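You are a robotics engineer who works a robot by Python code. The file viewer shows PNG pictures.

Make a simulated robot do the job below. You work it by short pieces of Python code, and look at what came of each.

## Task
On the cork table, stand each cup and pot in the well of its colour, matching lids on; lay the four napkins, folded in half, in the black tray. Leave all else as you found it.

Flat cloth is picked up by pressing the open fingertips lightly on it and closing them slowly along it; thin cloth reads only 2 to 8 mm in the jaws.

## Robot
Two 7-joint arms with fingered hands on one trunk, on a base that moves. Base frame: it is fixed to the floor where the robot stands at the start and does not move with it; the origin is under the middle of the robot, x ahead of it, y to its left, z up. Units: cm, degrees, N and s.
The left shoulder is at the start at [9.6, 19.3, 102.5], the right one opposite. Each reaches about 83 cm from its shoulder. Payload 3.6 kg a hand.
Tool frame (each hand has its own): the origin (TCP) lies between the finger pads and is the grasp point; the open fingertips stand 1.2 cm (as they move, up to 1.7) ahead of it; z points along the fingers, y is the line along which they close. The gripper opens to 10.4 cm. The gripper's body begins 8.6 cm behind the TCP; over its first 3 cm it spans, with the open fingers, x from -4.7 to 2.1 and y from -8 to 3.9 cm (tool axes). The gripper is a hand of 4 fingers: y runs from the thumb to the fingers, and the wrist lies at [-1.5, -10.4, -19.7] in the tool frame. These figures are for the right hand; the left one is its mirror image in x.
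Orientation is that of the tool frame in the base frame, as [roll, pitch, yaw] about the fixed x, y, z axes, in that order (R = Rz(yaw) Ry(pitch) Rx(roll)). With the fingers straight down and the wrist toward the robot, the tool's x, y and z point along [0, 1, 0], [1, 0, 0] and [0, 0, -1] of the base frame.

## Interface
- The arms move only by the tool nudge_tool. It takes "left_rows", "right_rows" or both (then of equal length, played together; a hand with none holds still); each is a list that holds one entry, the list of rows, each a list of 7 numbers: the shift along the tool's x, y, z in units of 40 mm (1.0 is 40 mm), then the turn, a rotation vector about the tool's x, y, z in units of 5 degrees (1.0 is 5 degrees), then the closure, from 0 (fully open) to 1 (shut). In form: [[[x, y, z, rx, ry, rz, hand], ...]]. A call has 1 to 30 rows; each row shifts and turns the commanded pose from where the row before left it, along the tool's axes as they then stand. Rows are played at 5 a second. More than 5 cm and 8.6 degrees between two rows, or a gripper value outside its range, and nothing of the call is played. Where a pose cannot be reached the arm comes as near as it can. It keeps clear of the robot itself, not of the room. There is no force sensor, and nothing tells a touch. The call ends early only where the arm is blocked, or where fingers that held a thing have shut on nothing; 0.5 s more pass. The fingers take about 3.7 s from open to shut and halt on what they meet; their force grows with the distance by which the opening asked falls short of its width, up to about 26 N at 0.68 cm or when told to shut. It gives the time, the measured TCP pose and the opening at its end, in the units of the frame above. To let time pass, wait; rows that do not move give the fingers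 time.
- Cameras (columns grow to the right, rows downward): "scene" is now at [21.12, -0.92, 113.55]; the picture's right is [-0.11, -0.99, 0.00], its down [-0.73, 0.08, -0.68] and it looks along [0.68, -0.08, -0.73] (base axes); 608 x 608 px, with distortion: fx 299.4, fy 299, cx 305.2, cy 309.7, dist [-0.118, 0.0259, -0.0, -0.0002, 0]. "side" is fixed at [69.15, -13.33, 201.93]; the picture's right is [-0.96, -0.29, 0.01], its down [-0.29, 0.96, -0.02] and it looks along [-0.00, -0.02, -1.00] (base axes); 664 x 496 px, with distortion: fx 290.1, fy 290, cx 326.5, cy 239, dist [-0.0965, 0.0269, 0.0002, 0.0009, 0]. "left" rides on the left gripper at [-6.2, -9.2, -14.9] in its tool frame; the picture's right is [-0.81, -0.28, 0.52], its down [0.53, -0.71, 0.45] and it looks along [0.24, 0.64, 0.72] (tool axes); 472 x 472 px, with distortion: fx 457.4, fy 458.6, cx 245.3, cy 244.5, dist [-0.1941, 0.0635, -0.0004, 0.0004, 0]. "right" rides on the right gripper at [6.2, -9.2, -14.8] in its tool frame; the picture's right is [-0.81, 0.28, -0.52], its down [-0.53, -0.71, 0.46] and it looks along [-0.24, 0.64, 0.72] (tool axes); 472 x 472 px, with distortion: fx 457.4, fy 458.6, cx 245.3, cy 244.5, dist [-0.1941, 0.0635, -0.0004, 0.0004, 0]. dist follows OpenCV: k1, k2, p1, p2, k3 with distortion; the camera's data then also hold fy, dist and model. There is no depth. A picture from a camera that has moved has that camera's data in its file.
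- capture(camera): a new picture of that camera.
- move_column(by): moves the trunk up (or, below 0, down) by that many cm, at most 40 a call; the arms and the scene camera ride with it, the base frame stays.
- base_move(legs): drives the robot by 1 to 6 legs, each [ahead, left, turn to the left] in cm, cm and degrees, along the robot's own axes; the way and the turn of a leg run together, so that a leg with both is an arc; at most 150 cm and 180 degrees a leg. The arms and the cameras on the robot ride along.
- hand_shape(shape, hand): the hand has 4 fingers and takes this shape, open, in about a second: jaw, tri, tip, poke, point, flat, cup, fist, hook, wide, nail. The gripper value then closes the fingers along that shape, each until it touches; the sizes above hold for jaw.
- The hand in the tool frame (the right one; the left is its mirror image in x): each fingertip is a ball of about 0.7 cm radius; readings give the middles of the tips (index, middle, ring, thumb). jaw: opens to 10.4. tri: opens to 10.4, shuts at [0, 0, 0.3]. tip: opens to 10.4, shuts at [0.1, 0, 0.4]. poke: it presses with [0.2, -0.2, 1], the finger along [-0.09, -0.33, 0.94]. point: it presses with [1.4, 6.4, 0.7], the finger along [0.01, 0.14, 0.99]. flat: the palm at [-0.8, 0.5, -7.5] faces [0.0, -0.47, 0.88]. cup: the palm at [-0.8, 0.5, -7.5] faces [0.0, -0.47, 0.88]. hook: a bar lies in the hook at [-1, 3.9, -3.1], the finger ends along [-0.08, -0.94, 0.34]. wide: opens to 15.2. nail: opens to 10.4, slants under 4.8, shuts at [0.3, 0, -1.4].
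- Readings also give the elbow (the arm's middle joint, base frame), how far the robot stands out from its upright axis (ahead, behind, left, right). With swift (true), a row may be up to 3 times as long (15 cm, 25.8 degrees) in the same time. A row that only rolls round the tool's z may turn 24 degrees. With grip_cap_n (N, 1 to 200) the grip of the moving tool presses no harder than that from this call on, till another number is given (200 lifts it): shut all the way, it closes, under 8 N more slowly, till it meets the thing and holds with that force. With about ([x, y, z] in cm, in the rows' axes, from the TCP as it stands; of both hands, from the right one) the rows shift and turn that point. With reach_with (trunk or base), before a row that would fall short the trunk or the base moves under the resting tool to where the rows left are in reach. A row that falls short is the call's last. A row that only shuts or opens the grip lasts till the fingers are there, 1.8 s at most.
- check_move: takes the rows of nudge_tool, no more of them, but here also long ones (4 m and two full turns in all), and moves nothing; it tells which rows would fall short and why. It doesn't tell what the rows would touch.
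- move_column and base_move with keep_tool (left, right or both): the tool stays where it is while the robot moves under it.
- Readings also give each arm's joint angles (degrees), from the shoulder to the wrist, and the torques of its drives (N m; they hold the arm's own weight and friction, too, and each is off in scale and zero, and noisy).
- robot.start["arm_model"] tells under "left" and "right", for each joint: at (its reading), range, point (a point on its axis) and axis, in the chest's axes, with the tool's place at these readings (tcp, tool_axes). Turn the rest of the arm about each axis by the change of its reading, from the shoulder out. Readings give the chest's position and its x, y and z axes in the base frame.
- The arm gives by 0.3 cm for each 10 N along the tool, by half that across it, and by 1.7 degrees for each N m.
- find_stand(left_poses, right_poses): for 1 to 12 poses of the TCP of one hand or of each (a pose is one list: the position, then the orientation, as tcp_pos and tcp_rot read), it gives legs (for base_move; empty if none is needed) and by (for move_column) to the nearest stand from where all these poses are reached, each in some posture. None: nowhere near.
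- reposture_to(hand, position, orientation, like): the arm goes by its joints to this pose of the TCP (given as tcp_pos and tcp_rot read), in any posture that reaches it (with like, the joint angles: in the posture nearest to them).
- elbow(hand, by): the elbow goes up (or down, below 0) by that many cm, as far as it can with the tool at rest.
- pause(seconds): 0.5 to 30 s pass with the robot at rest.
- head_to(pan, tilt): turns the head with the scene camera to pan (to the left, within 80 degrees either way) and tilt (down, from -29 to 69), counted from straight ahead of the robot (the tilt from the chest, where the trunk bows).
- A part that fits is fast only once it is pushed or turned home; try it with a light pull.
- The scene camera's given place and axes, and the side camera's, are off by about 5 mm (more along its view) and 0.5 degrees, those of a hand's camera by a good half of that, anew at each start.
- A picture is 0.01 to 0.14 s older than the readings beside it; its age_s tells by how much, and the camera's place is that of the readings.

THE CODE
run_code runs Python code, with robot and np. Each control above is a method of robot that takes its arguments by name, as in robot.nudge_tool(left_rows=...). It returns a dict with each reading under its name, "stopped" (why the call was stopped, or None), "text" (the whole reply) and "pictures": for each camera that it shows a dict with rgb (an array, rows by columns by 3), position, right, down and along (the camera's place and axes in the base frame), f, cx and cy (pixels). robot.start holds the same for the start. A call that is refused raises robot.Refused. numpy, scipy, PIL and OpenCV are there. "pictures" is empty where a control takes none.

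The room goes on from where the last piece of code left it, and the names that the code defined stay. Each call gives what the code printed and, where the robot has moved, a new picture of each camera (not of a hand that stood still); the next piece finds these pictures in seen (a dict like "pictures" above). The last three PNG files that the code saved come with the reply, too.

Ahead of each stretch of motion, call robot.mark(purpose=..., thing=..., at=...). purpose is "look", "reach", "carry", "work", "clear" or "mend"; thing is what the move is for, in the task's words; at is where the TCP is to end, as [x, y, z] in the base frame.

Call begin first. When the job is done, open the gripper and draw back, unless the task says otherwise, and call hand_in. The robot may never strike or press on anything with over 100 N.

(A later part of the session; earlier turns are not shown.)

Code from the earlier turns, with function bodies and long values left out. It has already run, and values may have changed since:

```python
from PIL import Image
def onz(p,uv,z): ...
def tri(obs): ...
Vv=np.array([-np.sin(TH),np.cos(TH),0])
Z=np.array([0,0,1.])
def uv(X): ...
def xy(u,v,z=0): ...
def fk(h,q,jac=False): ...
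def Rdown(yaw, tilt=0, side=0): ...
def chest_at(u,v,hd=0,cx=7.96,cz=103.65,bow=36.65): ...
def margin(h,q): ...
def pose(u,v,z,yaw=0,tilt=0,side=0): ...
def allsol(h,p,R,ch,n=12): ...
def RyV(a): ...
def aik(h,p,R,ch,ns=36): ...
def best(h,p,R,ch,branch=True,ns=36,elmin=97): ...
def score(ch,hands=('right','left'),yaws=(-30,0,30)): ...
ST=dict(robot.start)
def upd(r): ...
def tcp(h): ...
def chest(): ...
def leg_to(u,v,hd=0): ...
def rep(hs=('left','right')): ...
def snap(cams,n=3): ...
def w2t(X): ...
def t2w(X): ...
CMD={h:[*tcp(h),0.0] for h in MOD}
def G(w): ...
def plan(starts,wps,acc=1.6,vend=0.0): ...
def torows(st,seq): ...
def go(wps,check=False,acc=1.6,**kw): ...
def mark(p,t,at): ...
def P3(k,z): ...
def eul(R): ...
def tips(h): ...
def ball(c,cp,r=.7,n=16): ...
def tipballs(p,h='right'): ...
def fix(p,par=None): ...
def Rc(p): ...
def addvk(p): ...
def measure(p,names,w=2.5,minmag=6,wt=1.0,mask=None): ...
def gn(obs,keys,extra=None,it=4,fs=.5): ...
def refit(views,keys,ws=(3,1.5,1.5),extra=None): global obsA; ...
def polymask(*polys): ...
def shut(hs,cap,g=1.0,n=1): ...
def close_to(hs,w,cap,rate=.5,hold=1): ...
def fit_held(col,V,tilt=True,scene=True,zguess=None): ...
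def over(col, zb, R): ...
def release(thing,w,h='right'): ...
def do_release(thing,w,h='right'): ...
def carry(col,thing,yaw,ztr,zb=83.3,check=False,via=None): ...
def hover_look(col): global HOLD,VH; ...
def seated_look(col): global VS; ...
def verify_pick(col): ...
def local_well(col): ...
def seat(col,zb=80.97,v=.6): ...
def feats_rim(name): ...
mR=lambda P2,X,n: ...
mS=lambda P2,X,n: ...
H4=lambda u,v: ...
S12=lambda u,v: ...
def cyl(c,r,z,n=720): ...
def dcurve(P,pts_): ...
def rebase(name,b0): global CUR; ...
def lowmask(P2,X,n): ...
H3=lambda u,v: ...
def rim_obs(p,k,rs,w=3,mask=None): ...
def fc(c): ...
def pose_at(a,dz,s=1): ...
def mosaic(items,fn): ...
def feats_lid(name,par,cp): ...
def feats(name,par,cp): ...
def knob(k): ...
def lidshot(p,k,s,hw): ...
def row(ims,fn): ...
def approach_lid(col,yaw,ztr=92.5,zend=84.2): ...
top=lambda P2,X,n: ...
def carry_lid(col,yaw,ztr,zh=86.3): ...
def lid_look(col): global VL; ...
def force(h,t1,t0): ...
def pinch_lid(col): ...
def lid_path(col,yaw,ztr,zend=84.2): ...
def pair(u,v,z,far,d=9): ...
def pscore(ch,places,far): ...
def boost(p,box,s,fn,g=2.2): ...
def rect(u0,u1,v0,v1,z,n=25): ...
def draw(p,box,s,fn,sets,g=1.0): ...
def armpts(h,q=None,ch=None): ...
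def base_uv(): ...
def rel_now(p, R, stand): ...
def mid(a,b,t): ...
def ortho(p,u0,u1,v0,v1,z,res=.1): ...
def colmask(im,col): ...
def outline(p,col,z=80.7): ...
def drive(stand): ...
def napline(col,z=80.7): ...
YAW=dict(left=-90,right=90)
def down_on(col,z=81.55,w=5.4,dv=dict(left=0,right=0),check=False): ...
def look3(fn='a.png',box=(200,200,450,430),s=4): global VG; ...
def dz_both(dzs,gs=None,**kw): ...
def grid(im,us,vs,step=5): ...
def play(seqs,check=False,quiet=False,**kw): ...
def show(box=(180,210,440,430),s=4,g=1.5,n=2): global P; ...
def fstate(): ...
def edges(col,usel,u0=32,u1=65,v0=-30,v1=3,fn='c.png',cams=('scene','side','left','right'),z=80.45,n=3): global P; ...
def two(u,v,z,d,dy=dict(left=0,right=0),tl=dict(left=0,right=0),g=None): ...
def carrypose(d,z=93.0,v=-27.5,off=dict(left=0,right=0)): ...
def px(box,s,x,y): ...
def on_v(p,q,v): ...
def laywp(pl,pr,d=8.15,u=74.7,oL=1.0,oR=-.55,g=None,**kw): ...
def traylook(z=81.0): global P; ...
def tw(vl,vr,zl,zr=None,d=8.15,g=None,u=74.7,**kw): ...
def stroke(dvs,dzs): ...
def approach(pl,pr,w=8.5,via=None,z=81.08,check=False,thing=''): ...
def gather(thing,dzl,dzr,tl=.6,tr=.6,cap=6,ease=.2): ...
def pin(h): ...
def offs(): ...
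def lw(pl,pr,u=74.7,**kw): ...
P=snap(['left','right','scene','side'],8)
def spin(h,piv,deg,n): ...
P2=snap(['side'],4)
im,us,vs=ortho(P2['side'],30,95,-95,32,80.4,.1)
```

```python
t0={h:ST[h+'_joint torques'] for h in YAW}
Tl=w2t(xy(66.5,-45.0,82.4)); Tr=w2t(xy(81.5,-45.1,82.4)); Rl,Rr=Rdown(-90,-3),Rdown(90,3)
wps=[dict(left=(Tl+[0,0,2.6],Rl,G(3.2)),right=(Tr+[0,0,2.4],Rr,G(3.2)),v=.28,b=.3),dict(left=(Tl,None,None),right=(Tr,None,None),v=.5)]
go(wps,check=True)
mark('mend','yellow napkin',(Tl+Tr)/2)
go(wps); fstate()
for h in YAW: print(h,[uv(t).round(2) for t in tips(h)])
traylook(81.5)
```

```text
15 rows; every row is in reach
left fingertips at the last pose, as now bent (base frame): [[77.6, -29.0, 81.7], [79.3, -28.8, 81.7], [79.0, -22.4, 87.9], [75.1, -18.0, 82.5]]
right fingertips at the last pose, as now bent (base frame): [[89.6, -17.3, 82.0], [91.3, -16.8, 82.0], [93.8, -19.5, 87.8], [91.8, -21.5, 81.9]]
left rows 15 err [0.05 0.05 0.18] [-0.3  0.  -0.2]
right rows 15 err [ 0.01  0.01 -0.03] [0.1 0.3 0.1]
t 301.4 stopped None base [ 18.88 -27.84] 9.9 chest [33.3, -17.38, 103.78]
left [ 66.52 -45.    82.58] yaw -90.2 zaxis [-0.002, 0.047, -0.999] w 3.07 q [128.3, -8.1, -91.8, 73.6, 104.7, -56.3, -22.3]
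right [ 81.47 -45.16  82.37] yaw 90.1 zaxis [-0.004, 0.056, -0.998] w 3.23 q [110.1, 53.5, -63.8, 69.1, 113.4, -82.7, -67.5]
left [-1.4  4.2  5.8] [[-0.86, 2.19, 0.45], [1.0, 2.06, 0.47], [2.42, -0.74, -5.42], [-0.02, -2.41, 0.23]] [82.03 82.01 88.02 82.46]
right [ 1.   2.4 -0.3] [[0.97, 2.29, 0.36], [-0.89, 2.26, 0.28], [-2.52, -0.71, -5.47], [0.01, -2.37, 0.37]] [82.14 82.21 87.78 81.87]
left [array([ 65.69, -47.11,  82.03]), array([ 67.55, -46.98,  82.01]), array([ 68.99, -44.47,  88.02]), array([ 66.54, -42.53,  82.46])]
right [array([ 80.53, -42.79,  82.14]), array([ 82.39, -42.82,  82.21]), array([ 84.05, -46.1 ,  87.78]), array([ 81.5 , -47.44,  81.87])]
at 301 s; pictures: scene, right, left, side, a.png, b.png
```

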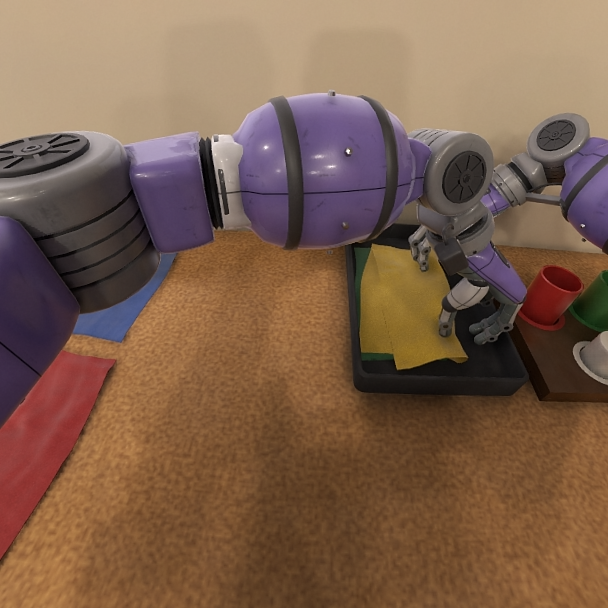

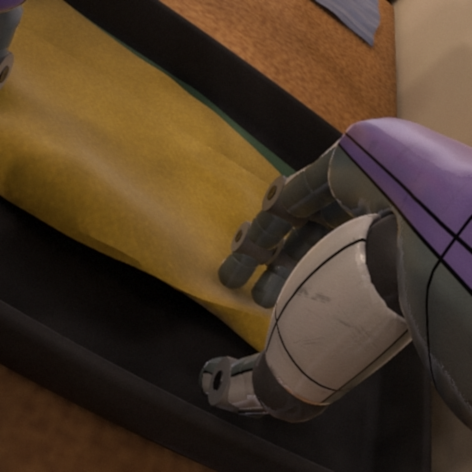

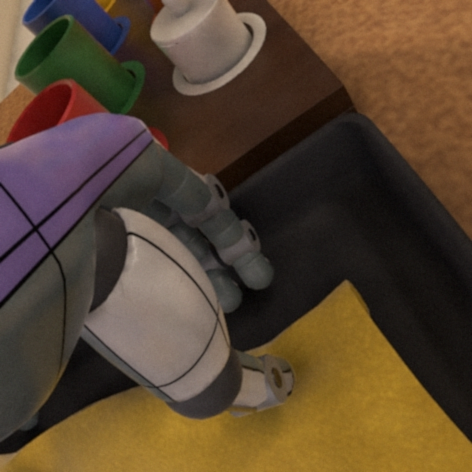

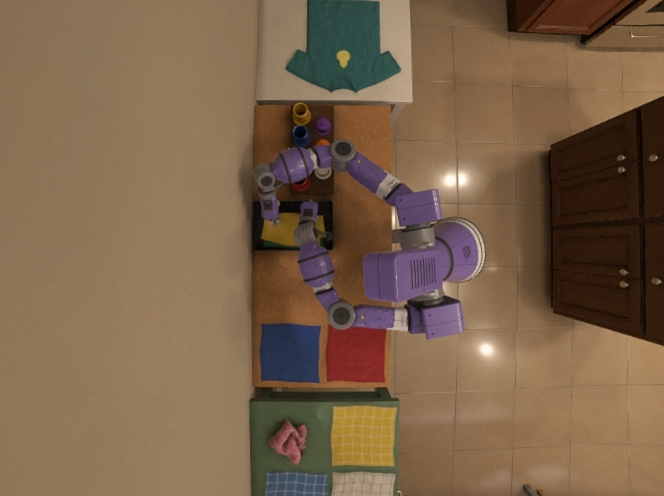

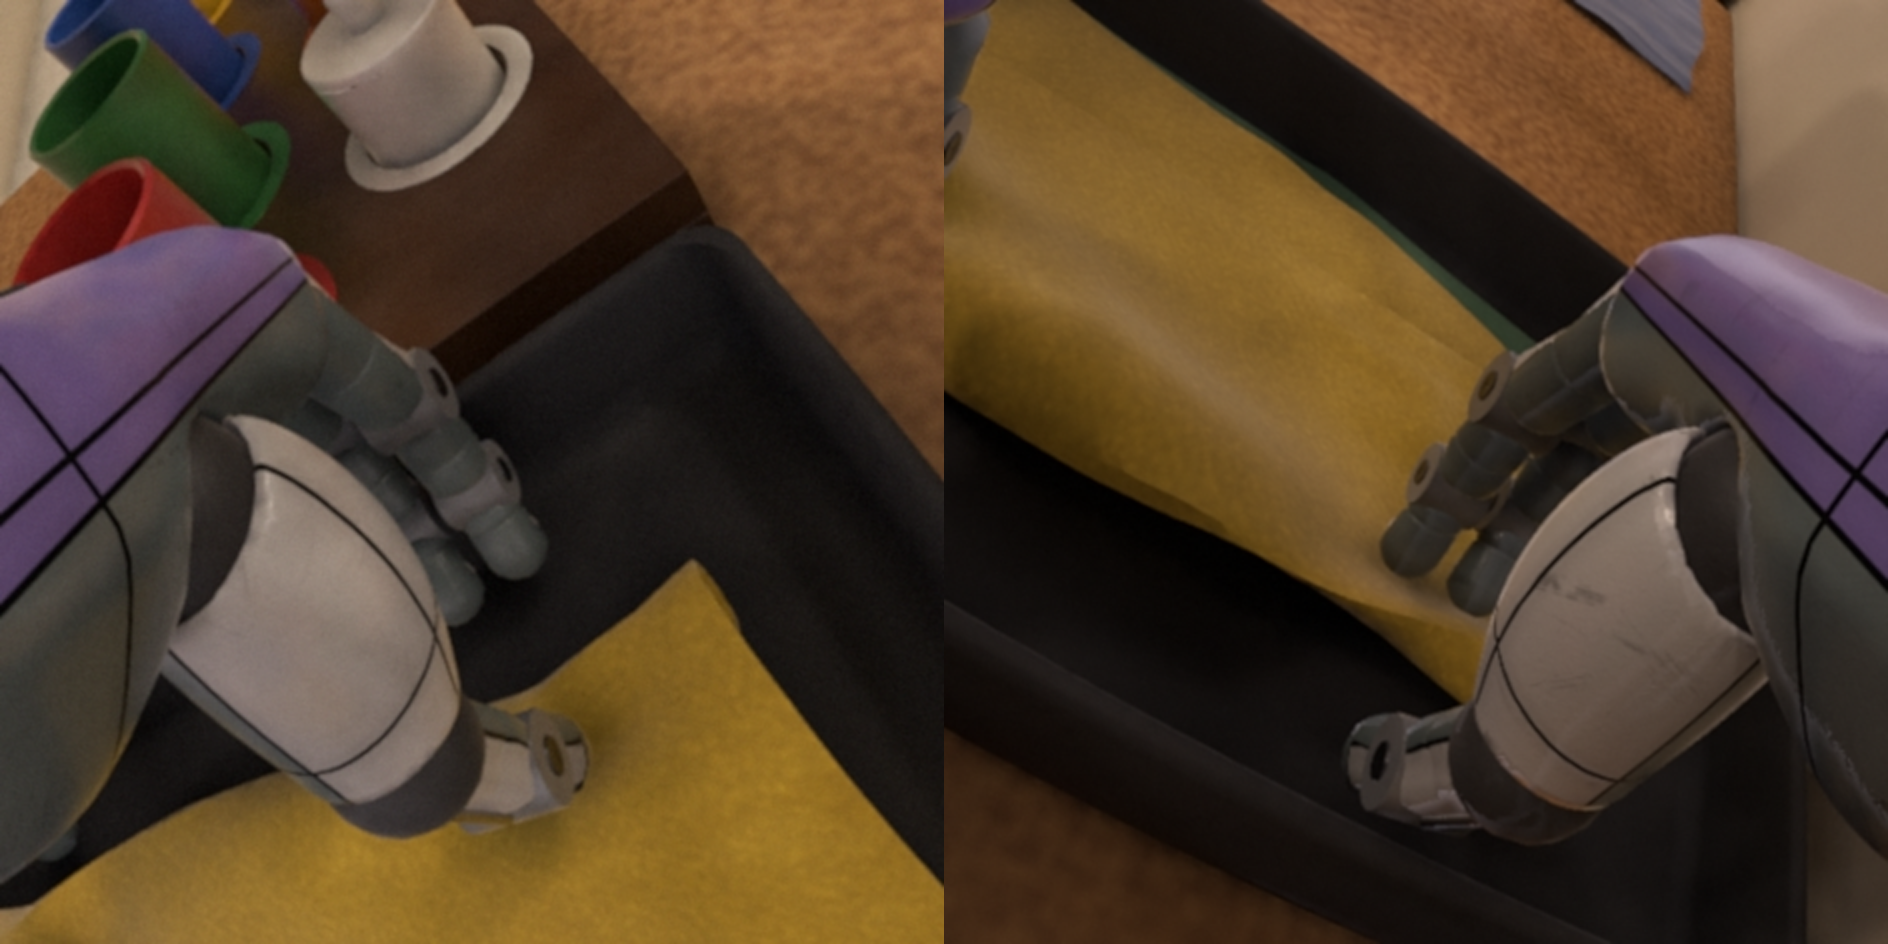

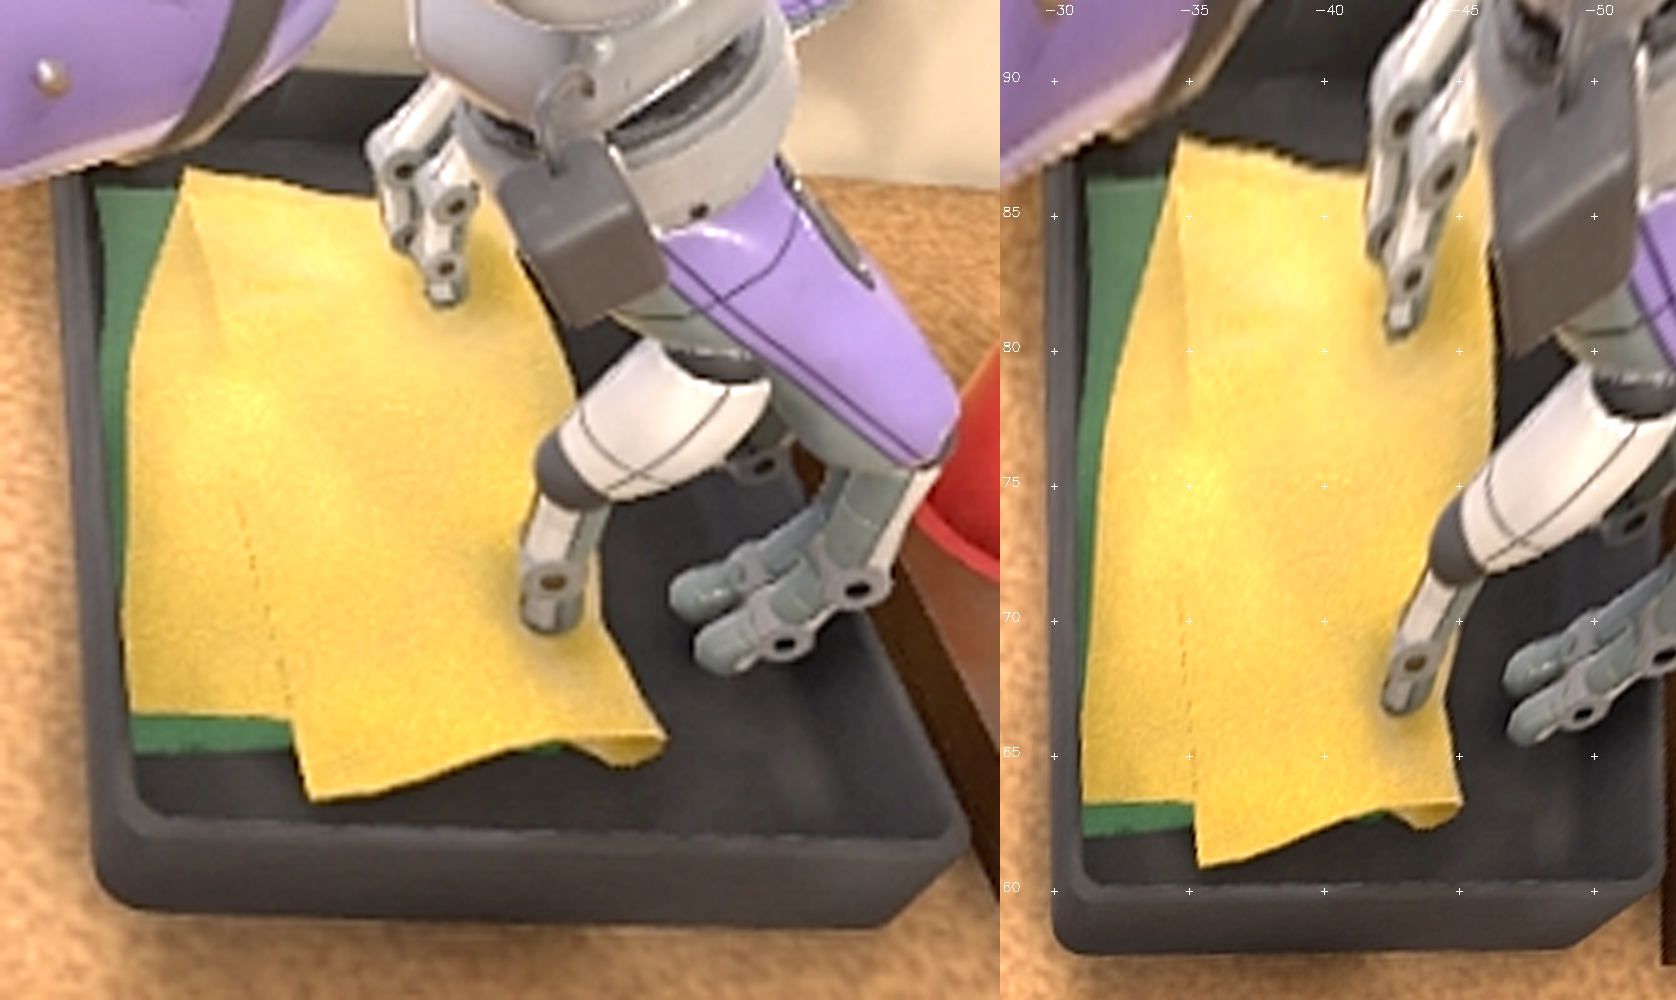

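```python
pl,pr=CMD['left'][0].copy(),CMD['right'][0].copy(); g0=G(3.2)
dv=[0,0,.3,.6,.9,1.2,1.45,1.55,1.55,1.55,1.55,1.55]
zl=[-.05,-.1,-.06,-.02,.03,.08,.15,.22,.3,.35,.35,.35]; zr=[-.08,-.15,-.13,-.1,-.07,-.04,0,.06,.14,.2,.2,.2]
tl=[-5]+[-7]*11; tr=[4]+[5]*11
S={'left':[(pl+dv[i]*Vv+zl[i]*Z,Rdown(-90,tl[i]),g0 if i<2 else 1.) for i in range(12)],
   'right':[(pr+dv[i]*Vv+zr[i]*Z,Rdown(90,tr[i]),g0 if i<2 else 1.) for i in range(12)]}
mark('mend','yellow napkin',(S['left'][-1][0]+S['right'][-1][0])/2)
play(S,grip_cap_n=6); fstate()
for h in YAW: print(h,[uv(t).round(2) for t in tips(h)])
traylook(81.5)
```

```text
left rows 12 err [ 0.01 -0.02 -0.04] [-0.3  0.1  0.1]
right rows 12 err [ 0.   -0.06 -0.07] [ 0.3 -0.1  0.1]
t 304.3 stopped None base [ 18.88 -27.84] 9.9 chest [33.33, -17.42, 103.78]
left [ 66.47 -43.52  82.71] yaw -89.9 zaxis [-0.004, 0.118, -0.993] w 0.0 q [129.9, -7.9, -92.3, 73.9, 104.5, -59.7, -21.0]
right [ 81.47 -43.67  82.53] yaw 90.1 zaxis [0.003, 0.091, -0.996] w 0.0 q [109.1, 53.0, -62.7, 70.3, 114.1, -81.1, -66.7]
left [-0.3  1.   1.7] [[-0.8, -0.03, 0.35], [0.86, -0.03, 0.43], [2.55, -0.68, -6.19], [0.0, -0.54, 0.33]] [82.37 82.28 88.93 82.45]
right [1.5 2.1 1.2] [[1.02, 0.32, 0.38], [-0.82, 0.52, 0.5], [-2.5, -0.72, -6.27], [0.1, -1.16, 0.41]] [82.18 82.08 88.72 82.02]
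left [array([ 65.7 , -43.4 ,  82.37]), array([ 67.36, -43.38,  82.28]), array([ 69.08, -43.52,  88.93]), array([ 66.5 , -42.89,  82.45])]
right [array([ 80.48, -43.26,  82.18]), array([ 82.32, -43.04,  82.08]), array([ 83.98, -44.89,  88.72]), array([ 81.41, -44.73,  82.02])]
at 304 s; pictures: scene, right, left, side, a.png, b.png
```

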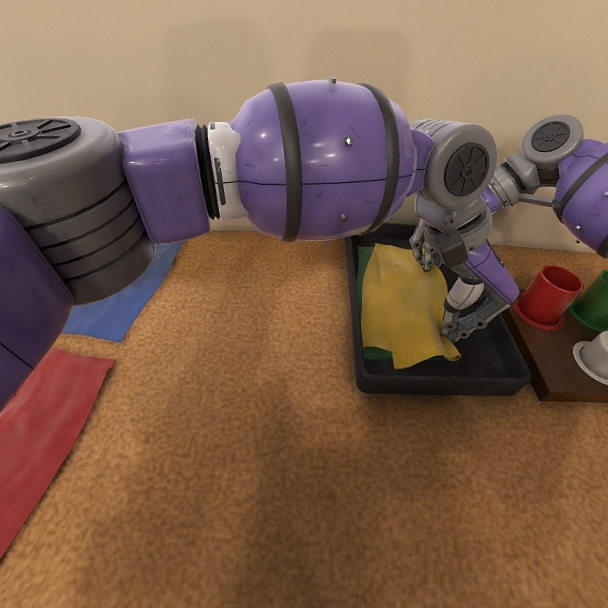

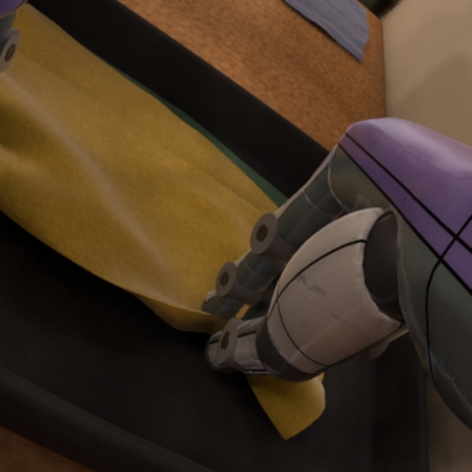

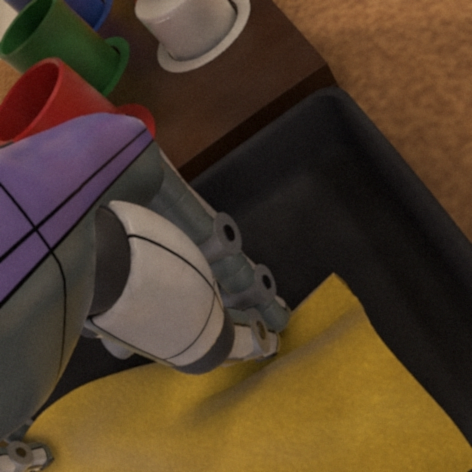

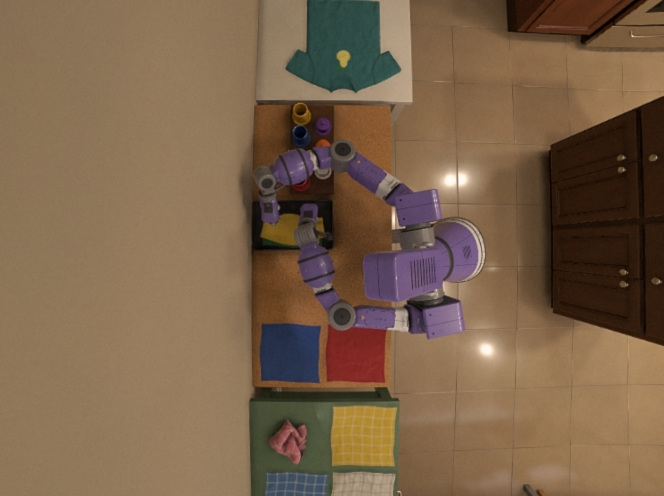

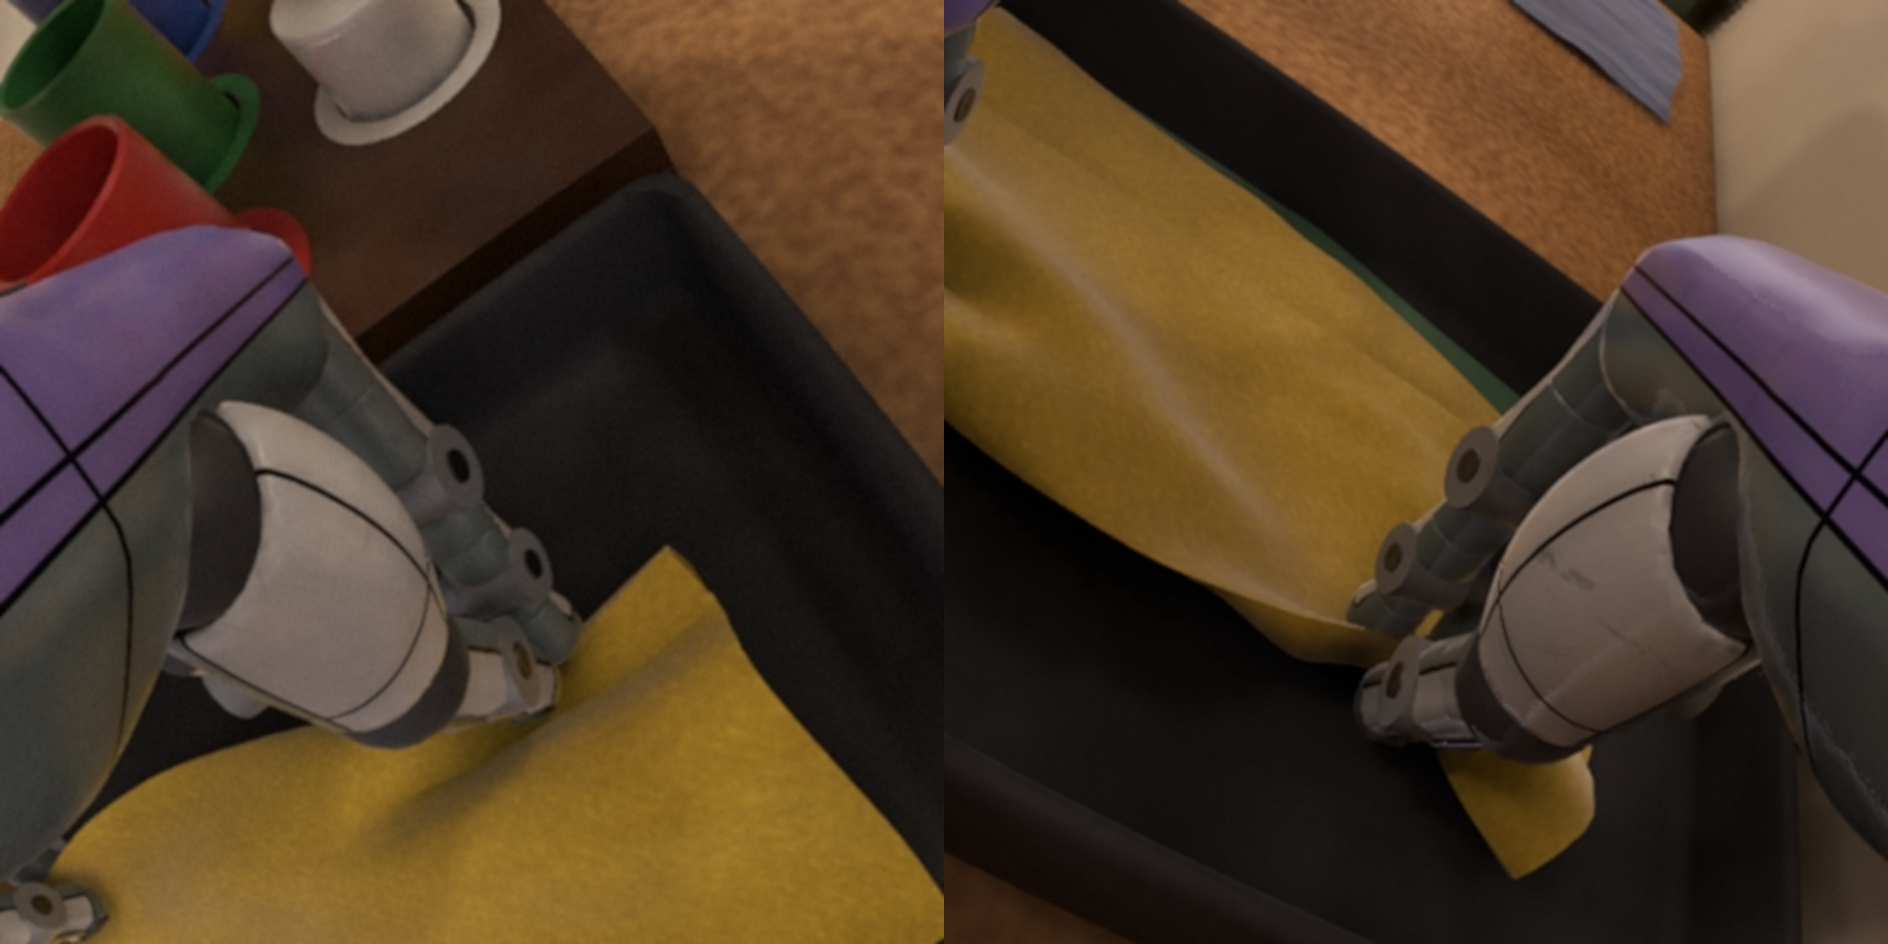

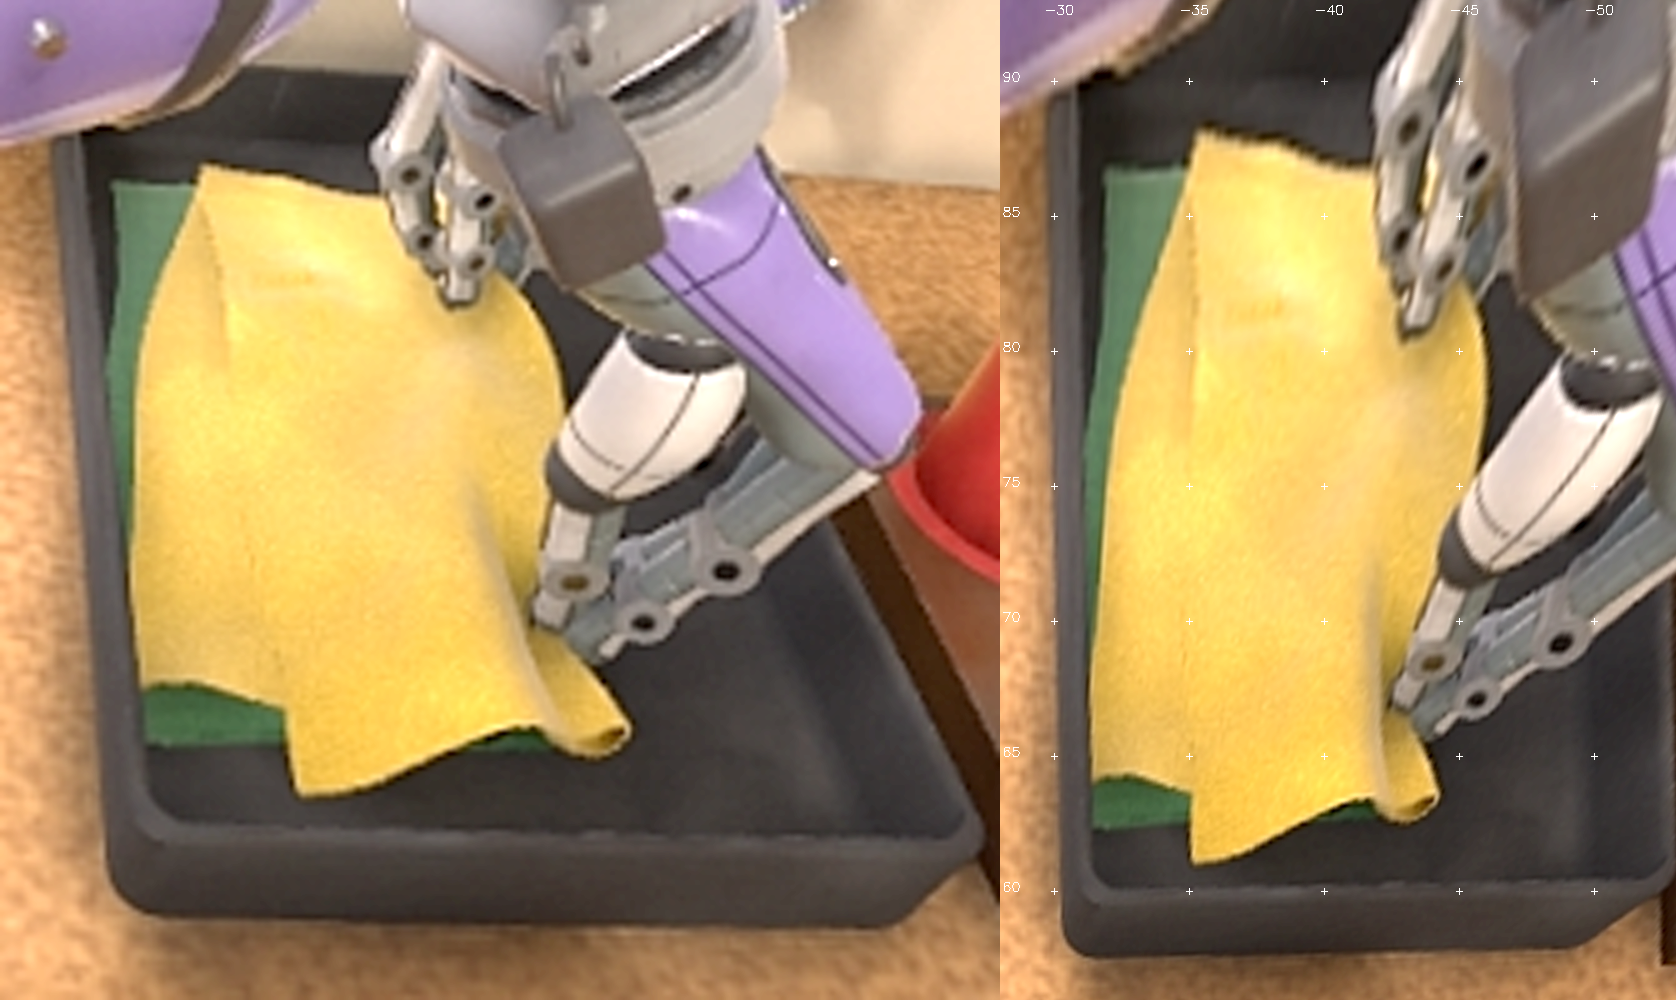

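```python
def hand_from_tip(h,tipuvz,tilt,ytip,ztip=.42):
    R=Rdown(YAW[h],tilt); return w2t(xy(*tipuvz))-R@np.array([0,ytip,ztip]),R
for tl_ in (-14,-20,-26):
    p,R=hand_from_tip('left',(66.8,-45.9,81.6),tl_,2.2)
    print(tl_,uv(t2w(p)).round(2)); go([dict(left=(p,R,G(3.2)),v=1.)],check=True)
```

```text
-14 [ 66.8  -43.87  82.54]
5 rows; every row is in reach
left fingertips at the last pose, as now bent (base frame): [[75.9, -22.5, 82.2], [77.5, -22.0, 82.1], [79.3, -22.4, 88.7], [76.5, -21.7, 82.4]]
-20 [ 66.8  -43.98  82.75]
8 rows; every row is in reach
left fingertips at the last pose, as now bent (base frame): [[76.0, -22.6, 82.4], [77.5, -22.1, 82.3], [79.6, -23.2, 88.8], [76.6, -21.9, 82.6]]
-26 [ 66.8  -44.11  82.94]
12 rows; every row is in reach
left fingertips at the last pose, as now bent (base frame): [[76.0, -22.7, 82.6], [77.6, -22.2, 82.5], [79.8, -23.9, 88.8], [76.6, -22.0, 82.9]]
at 304 s; pictures: scene, side
```

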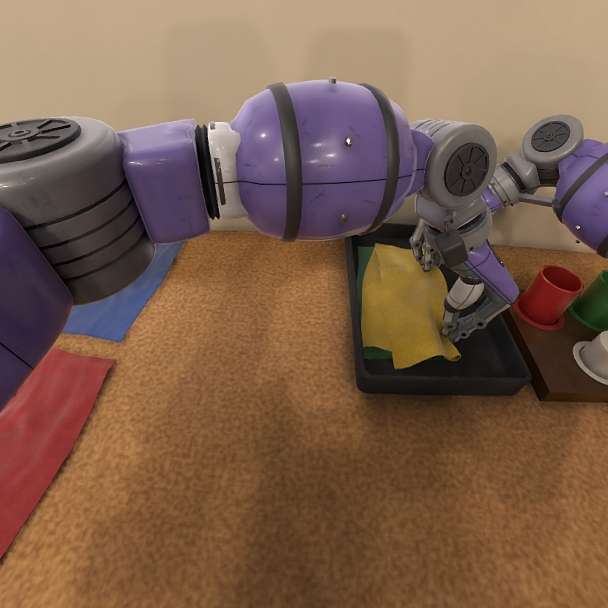

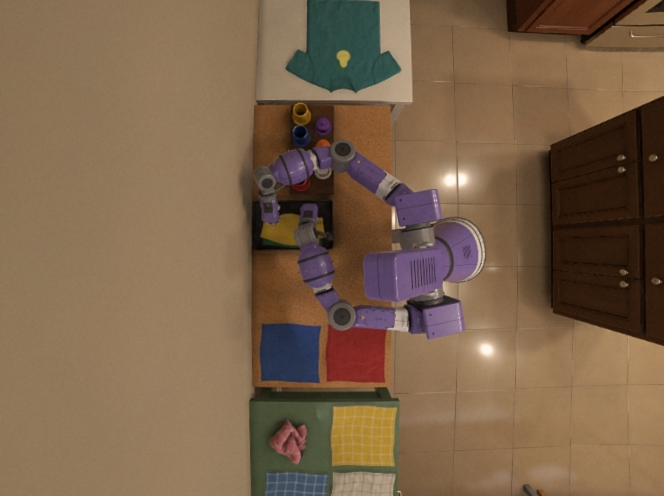

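```python
p,R=hand_from_tip('left',(66.8,-46.1,83.0),-20,2.2)
pr=CMD['right'][0]+2.8*Z
mark('mend','yellow napkin',p)
go([dict(left=(CMD['left'][0]+1.0*Z,Rdown(-90,-10),G(1.2)),right=(CMD['right'][0]+.8*Z,None,None),v=.8,b=.6),dict(left=(p,R,G(3.2)),right=(pr,Rdown(90,0),None),v=1.0)],grip_cap_n=6); fstate()
for h in YAW: print(h,[uv(t).round(2) for t in tips(h)])
traylook(81.5)
```

```text
left rows 8 err [-0.   -0.01 -0.04] [ 0.1 -0.1  0. ]
right rows 8 err [ 0.01  0.01 -0.16] [ 0.1 -0.1  0. ]
t 306.3 stopped None base [ 18.88 -27.84] 9.9 chest [33.35, -17.42, 103.78]
left [ 66.76 -44.24  84.11] yaw -89.9 zaxis [0.002, 0.344, -0.939] w 3.1 q [134.7, -19.7, -93.5, 59.1, 106.1, -72.8, -22.5]
right [ 81.48 -43.6   85.24] yaw 90.0 zaxis [0.002, 0.002, -1.0] w 0.0 q [114.0, 51.7, -63.7, 71.4, 110.0, -85.2, -61.4]
left [-0.3 -1.2  2. ] [[-0.95, 2.42, 0.31], [0.88, 2.32, 0.38], [2.48, -0.71, -5.45], [0.1, -2.42, 0.27]] [82.99 82.96 89.48 84.69]
right [ 0.1  0.6 -0.7] [[1.02, 0.32, 0.38], [-0.82, 0.52, 0.5], [-2.55, -0.37, -6.65], [0.1, -1.09, 0.39]] [84.86 84.74 91.89 84.85]
left [array([ 65.85, -46.35,  82.99]), array([ 67.68, -46.23,  82.96]), array([ 69.27, -45.39,  89.48]), array([ 66.9 , -41.82,  84.69])]
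right [array([ 80.49, -43.22,  84.86]), array([ 82.33, -43.02,  84.74]), array([ 84.05, -43.92,  91.89]), array([ 81.42, -44.63,  84.85])]
at 306 s; pictures: scene, right, left, side, a.png, b.png
```

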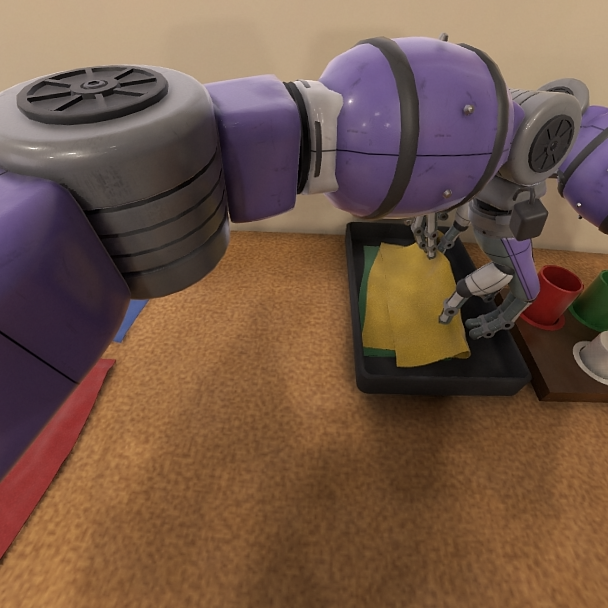

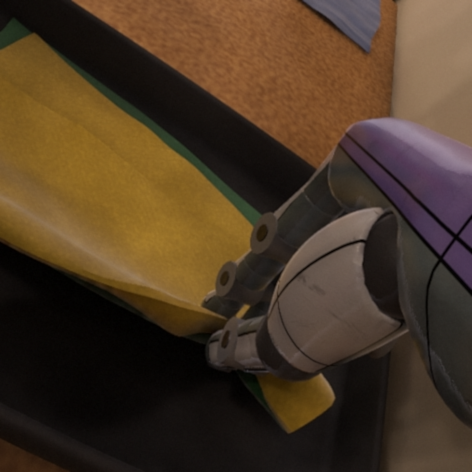

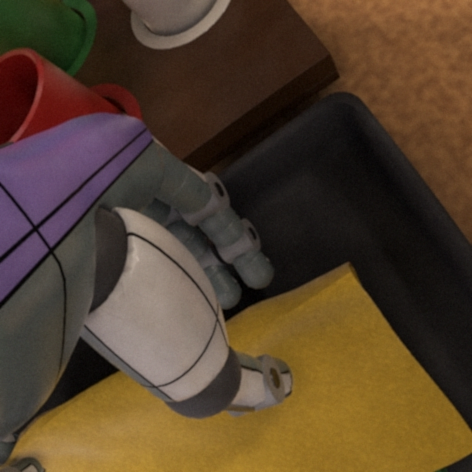

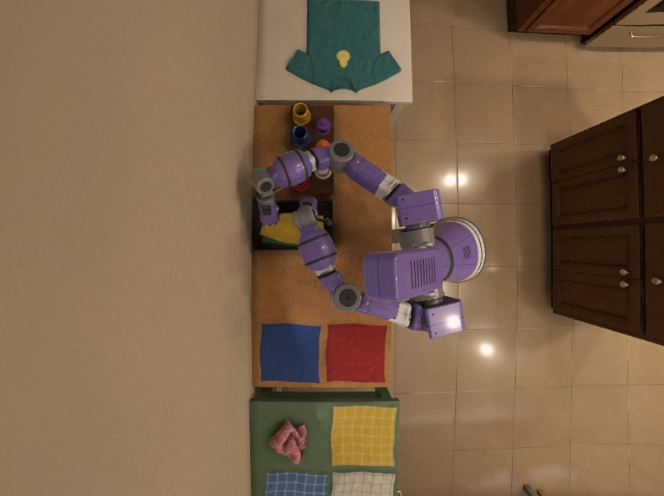

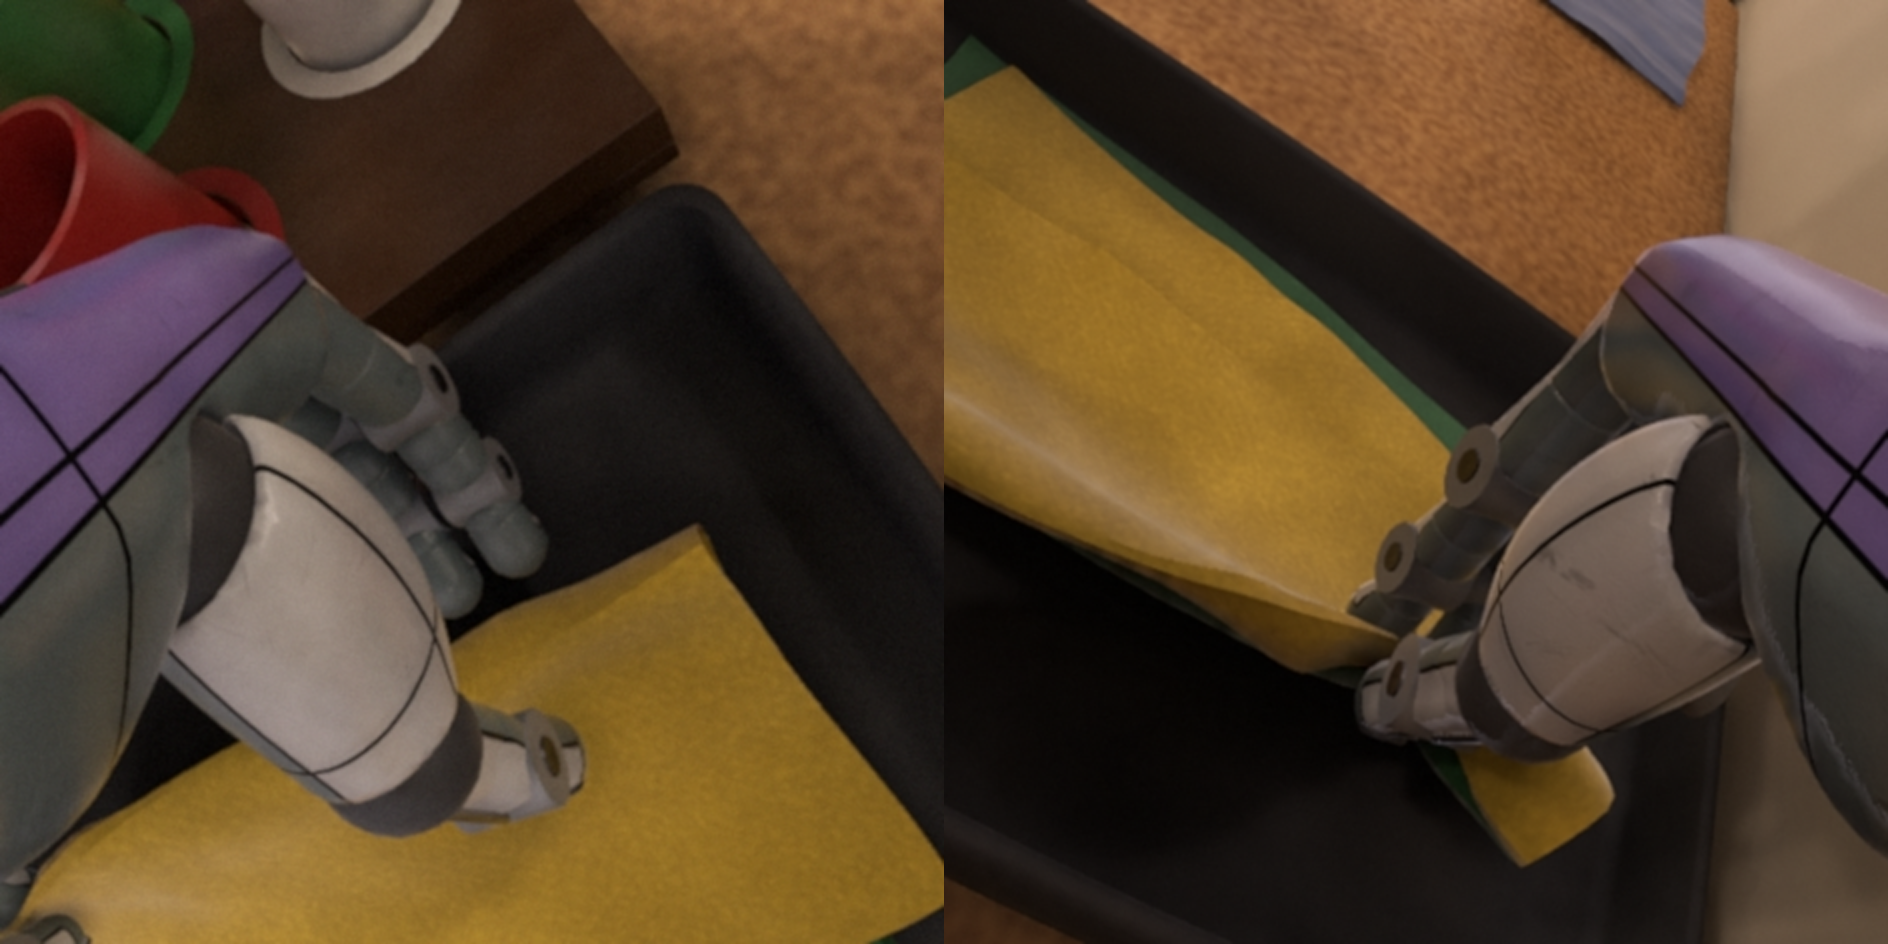

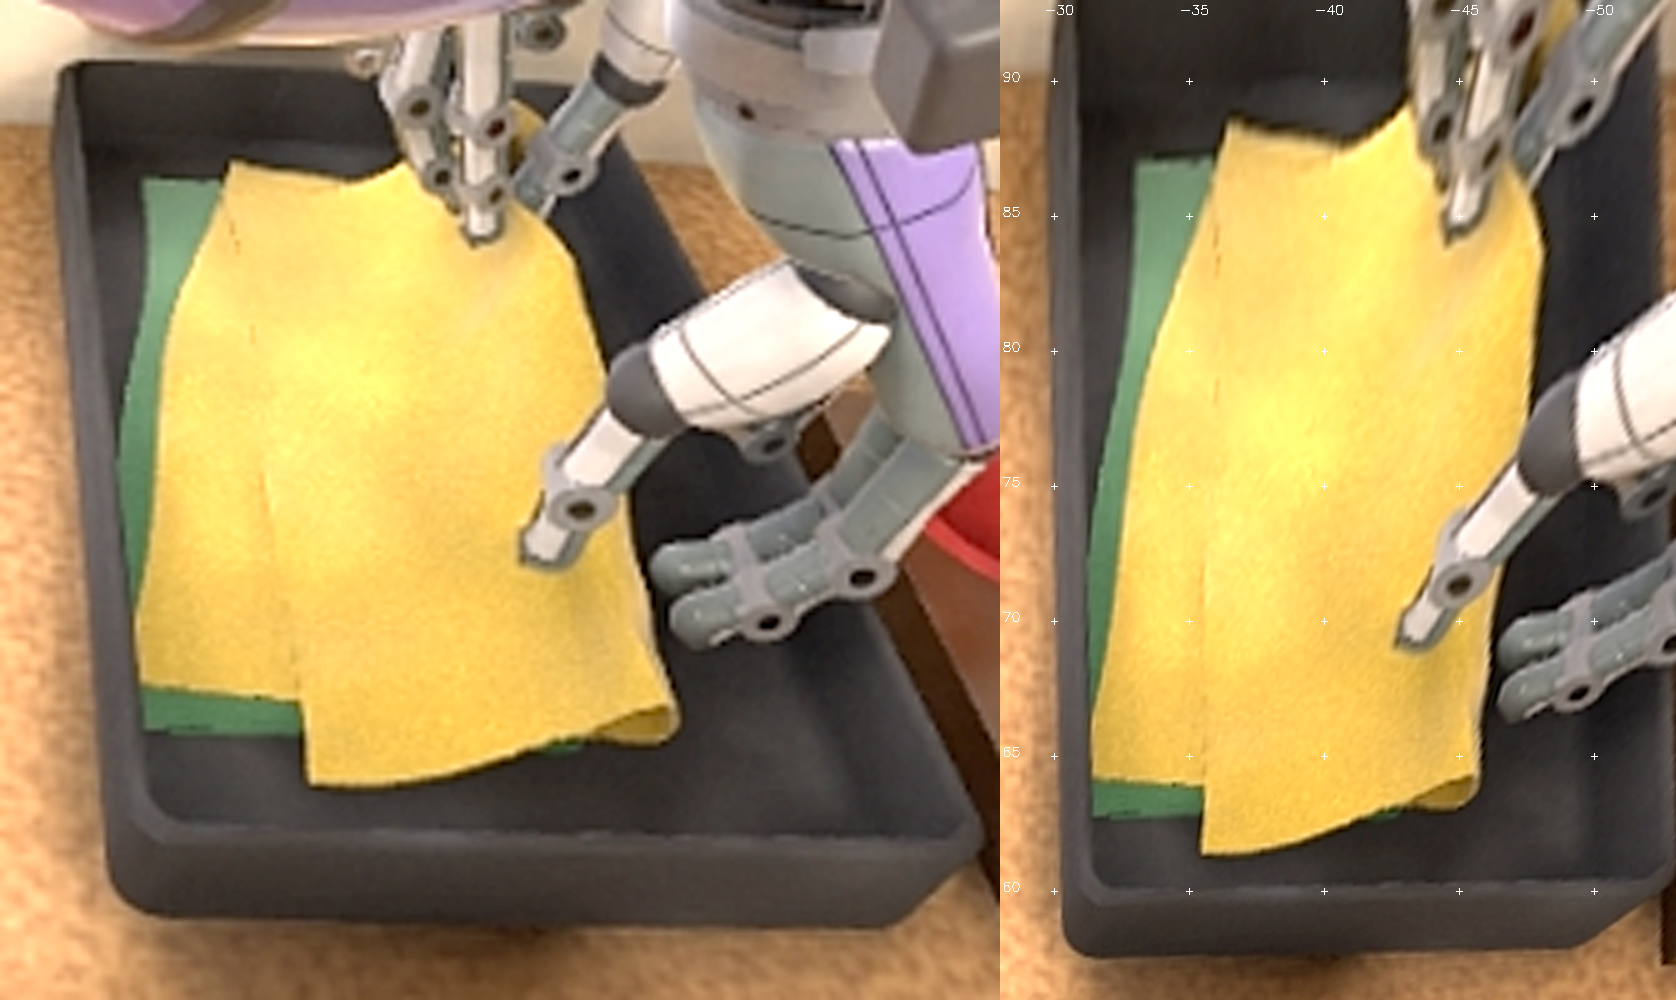

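```python
B=(335,210,535,410); fs,fl,fr=fix(P['scene']),fix(P['left']),fix(P['right'])
for a,b in [((674,706),(699,527)),((310,785),None)]:
    if b: X,e=tri([(fs,px(B,5,*a)),(fl,px((0,0),2,*b))]); print(uv(X).round(2),e)
for q in [(655,655),(640,600),(630,540),(605,370),(575,260)]:
    print(q,[uv(onz(fs,px(B,5,*q),z)[0]).round(1) for z in (82,83)])
for q in [(699,527),(620,560),(520,605),(460,635),(240,745),(100,820)]:
    print(q,[uv(onz(fl,px((0,0),2,*q),z)[0]).round(1) for z in (82,83)])
boost(P['right'],(0,200,380,460),4,'a.png',2.6); boost(P['scene'],(430,300,520,380),12,'b.png',1.6)
```

```text
[ 62.41 -44.23  83.96] [array([1.3, 0.5]), array([-0.1,  4.2])]
(655, 655) [array([ 65.6, -45.3,  82. ]), array([ 64.8, -44.7,  83. ])]
(640, 600) [array([ 67.5, -45.5,  82. ]), array([ 66.7, -44.8,  83. ])]
(630, 540) [array([ 69.8, -45.8,  82. ]), array([ 68.8, -45.2,  83. ])]
(605, 370) [array([ 77.1, -47.2,  82. ]), array([ 76. , -46.5,  83. ])]
(575, 260) [array([ 82.9, -47.8,  82. ]), array([ 81.6, -47.1,  83. ])]
(699, 527) [array([ 62.5, -44.8,  82. ]), array([ 62.4, -44.6,  83. ])]
(620, 560) [array([ 64.3, -45.1,  82. ]), array([ 64.1, -44.9,  83. ])]
(520, 605) [array([ 66.8, -45.4,  82. ]), array([ 66.5, -45.2,  83. ])]
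(460, 635) [array([ 68.4, -45.5,  82. ]), array([ 68. , -45.3,  83. ])]
(240, 745) [array([ 75.3, -46. ,  82. ]), array([ 74.5, -45.8,  83. ])]
(100, 820) [array([ 80.8, -46.3,  82. ]), array([ 79.8, -46. ,  83. ])]
at 306 s; pictures: a.png, b.png
```

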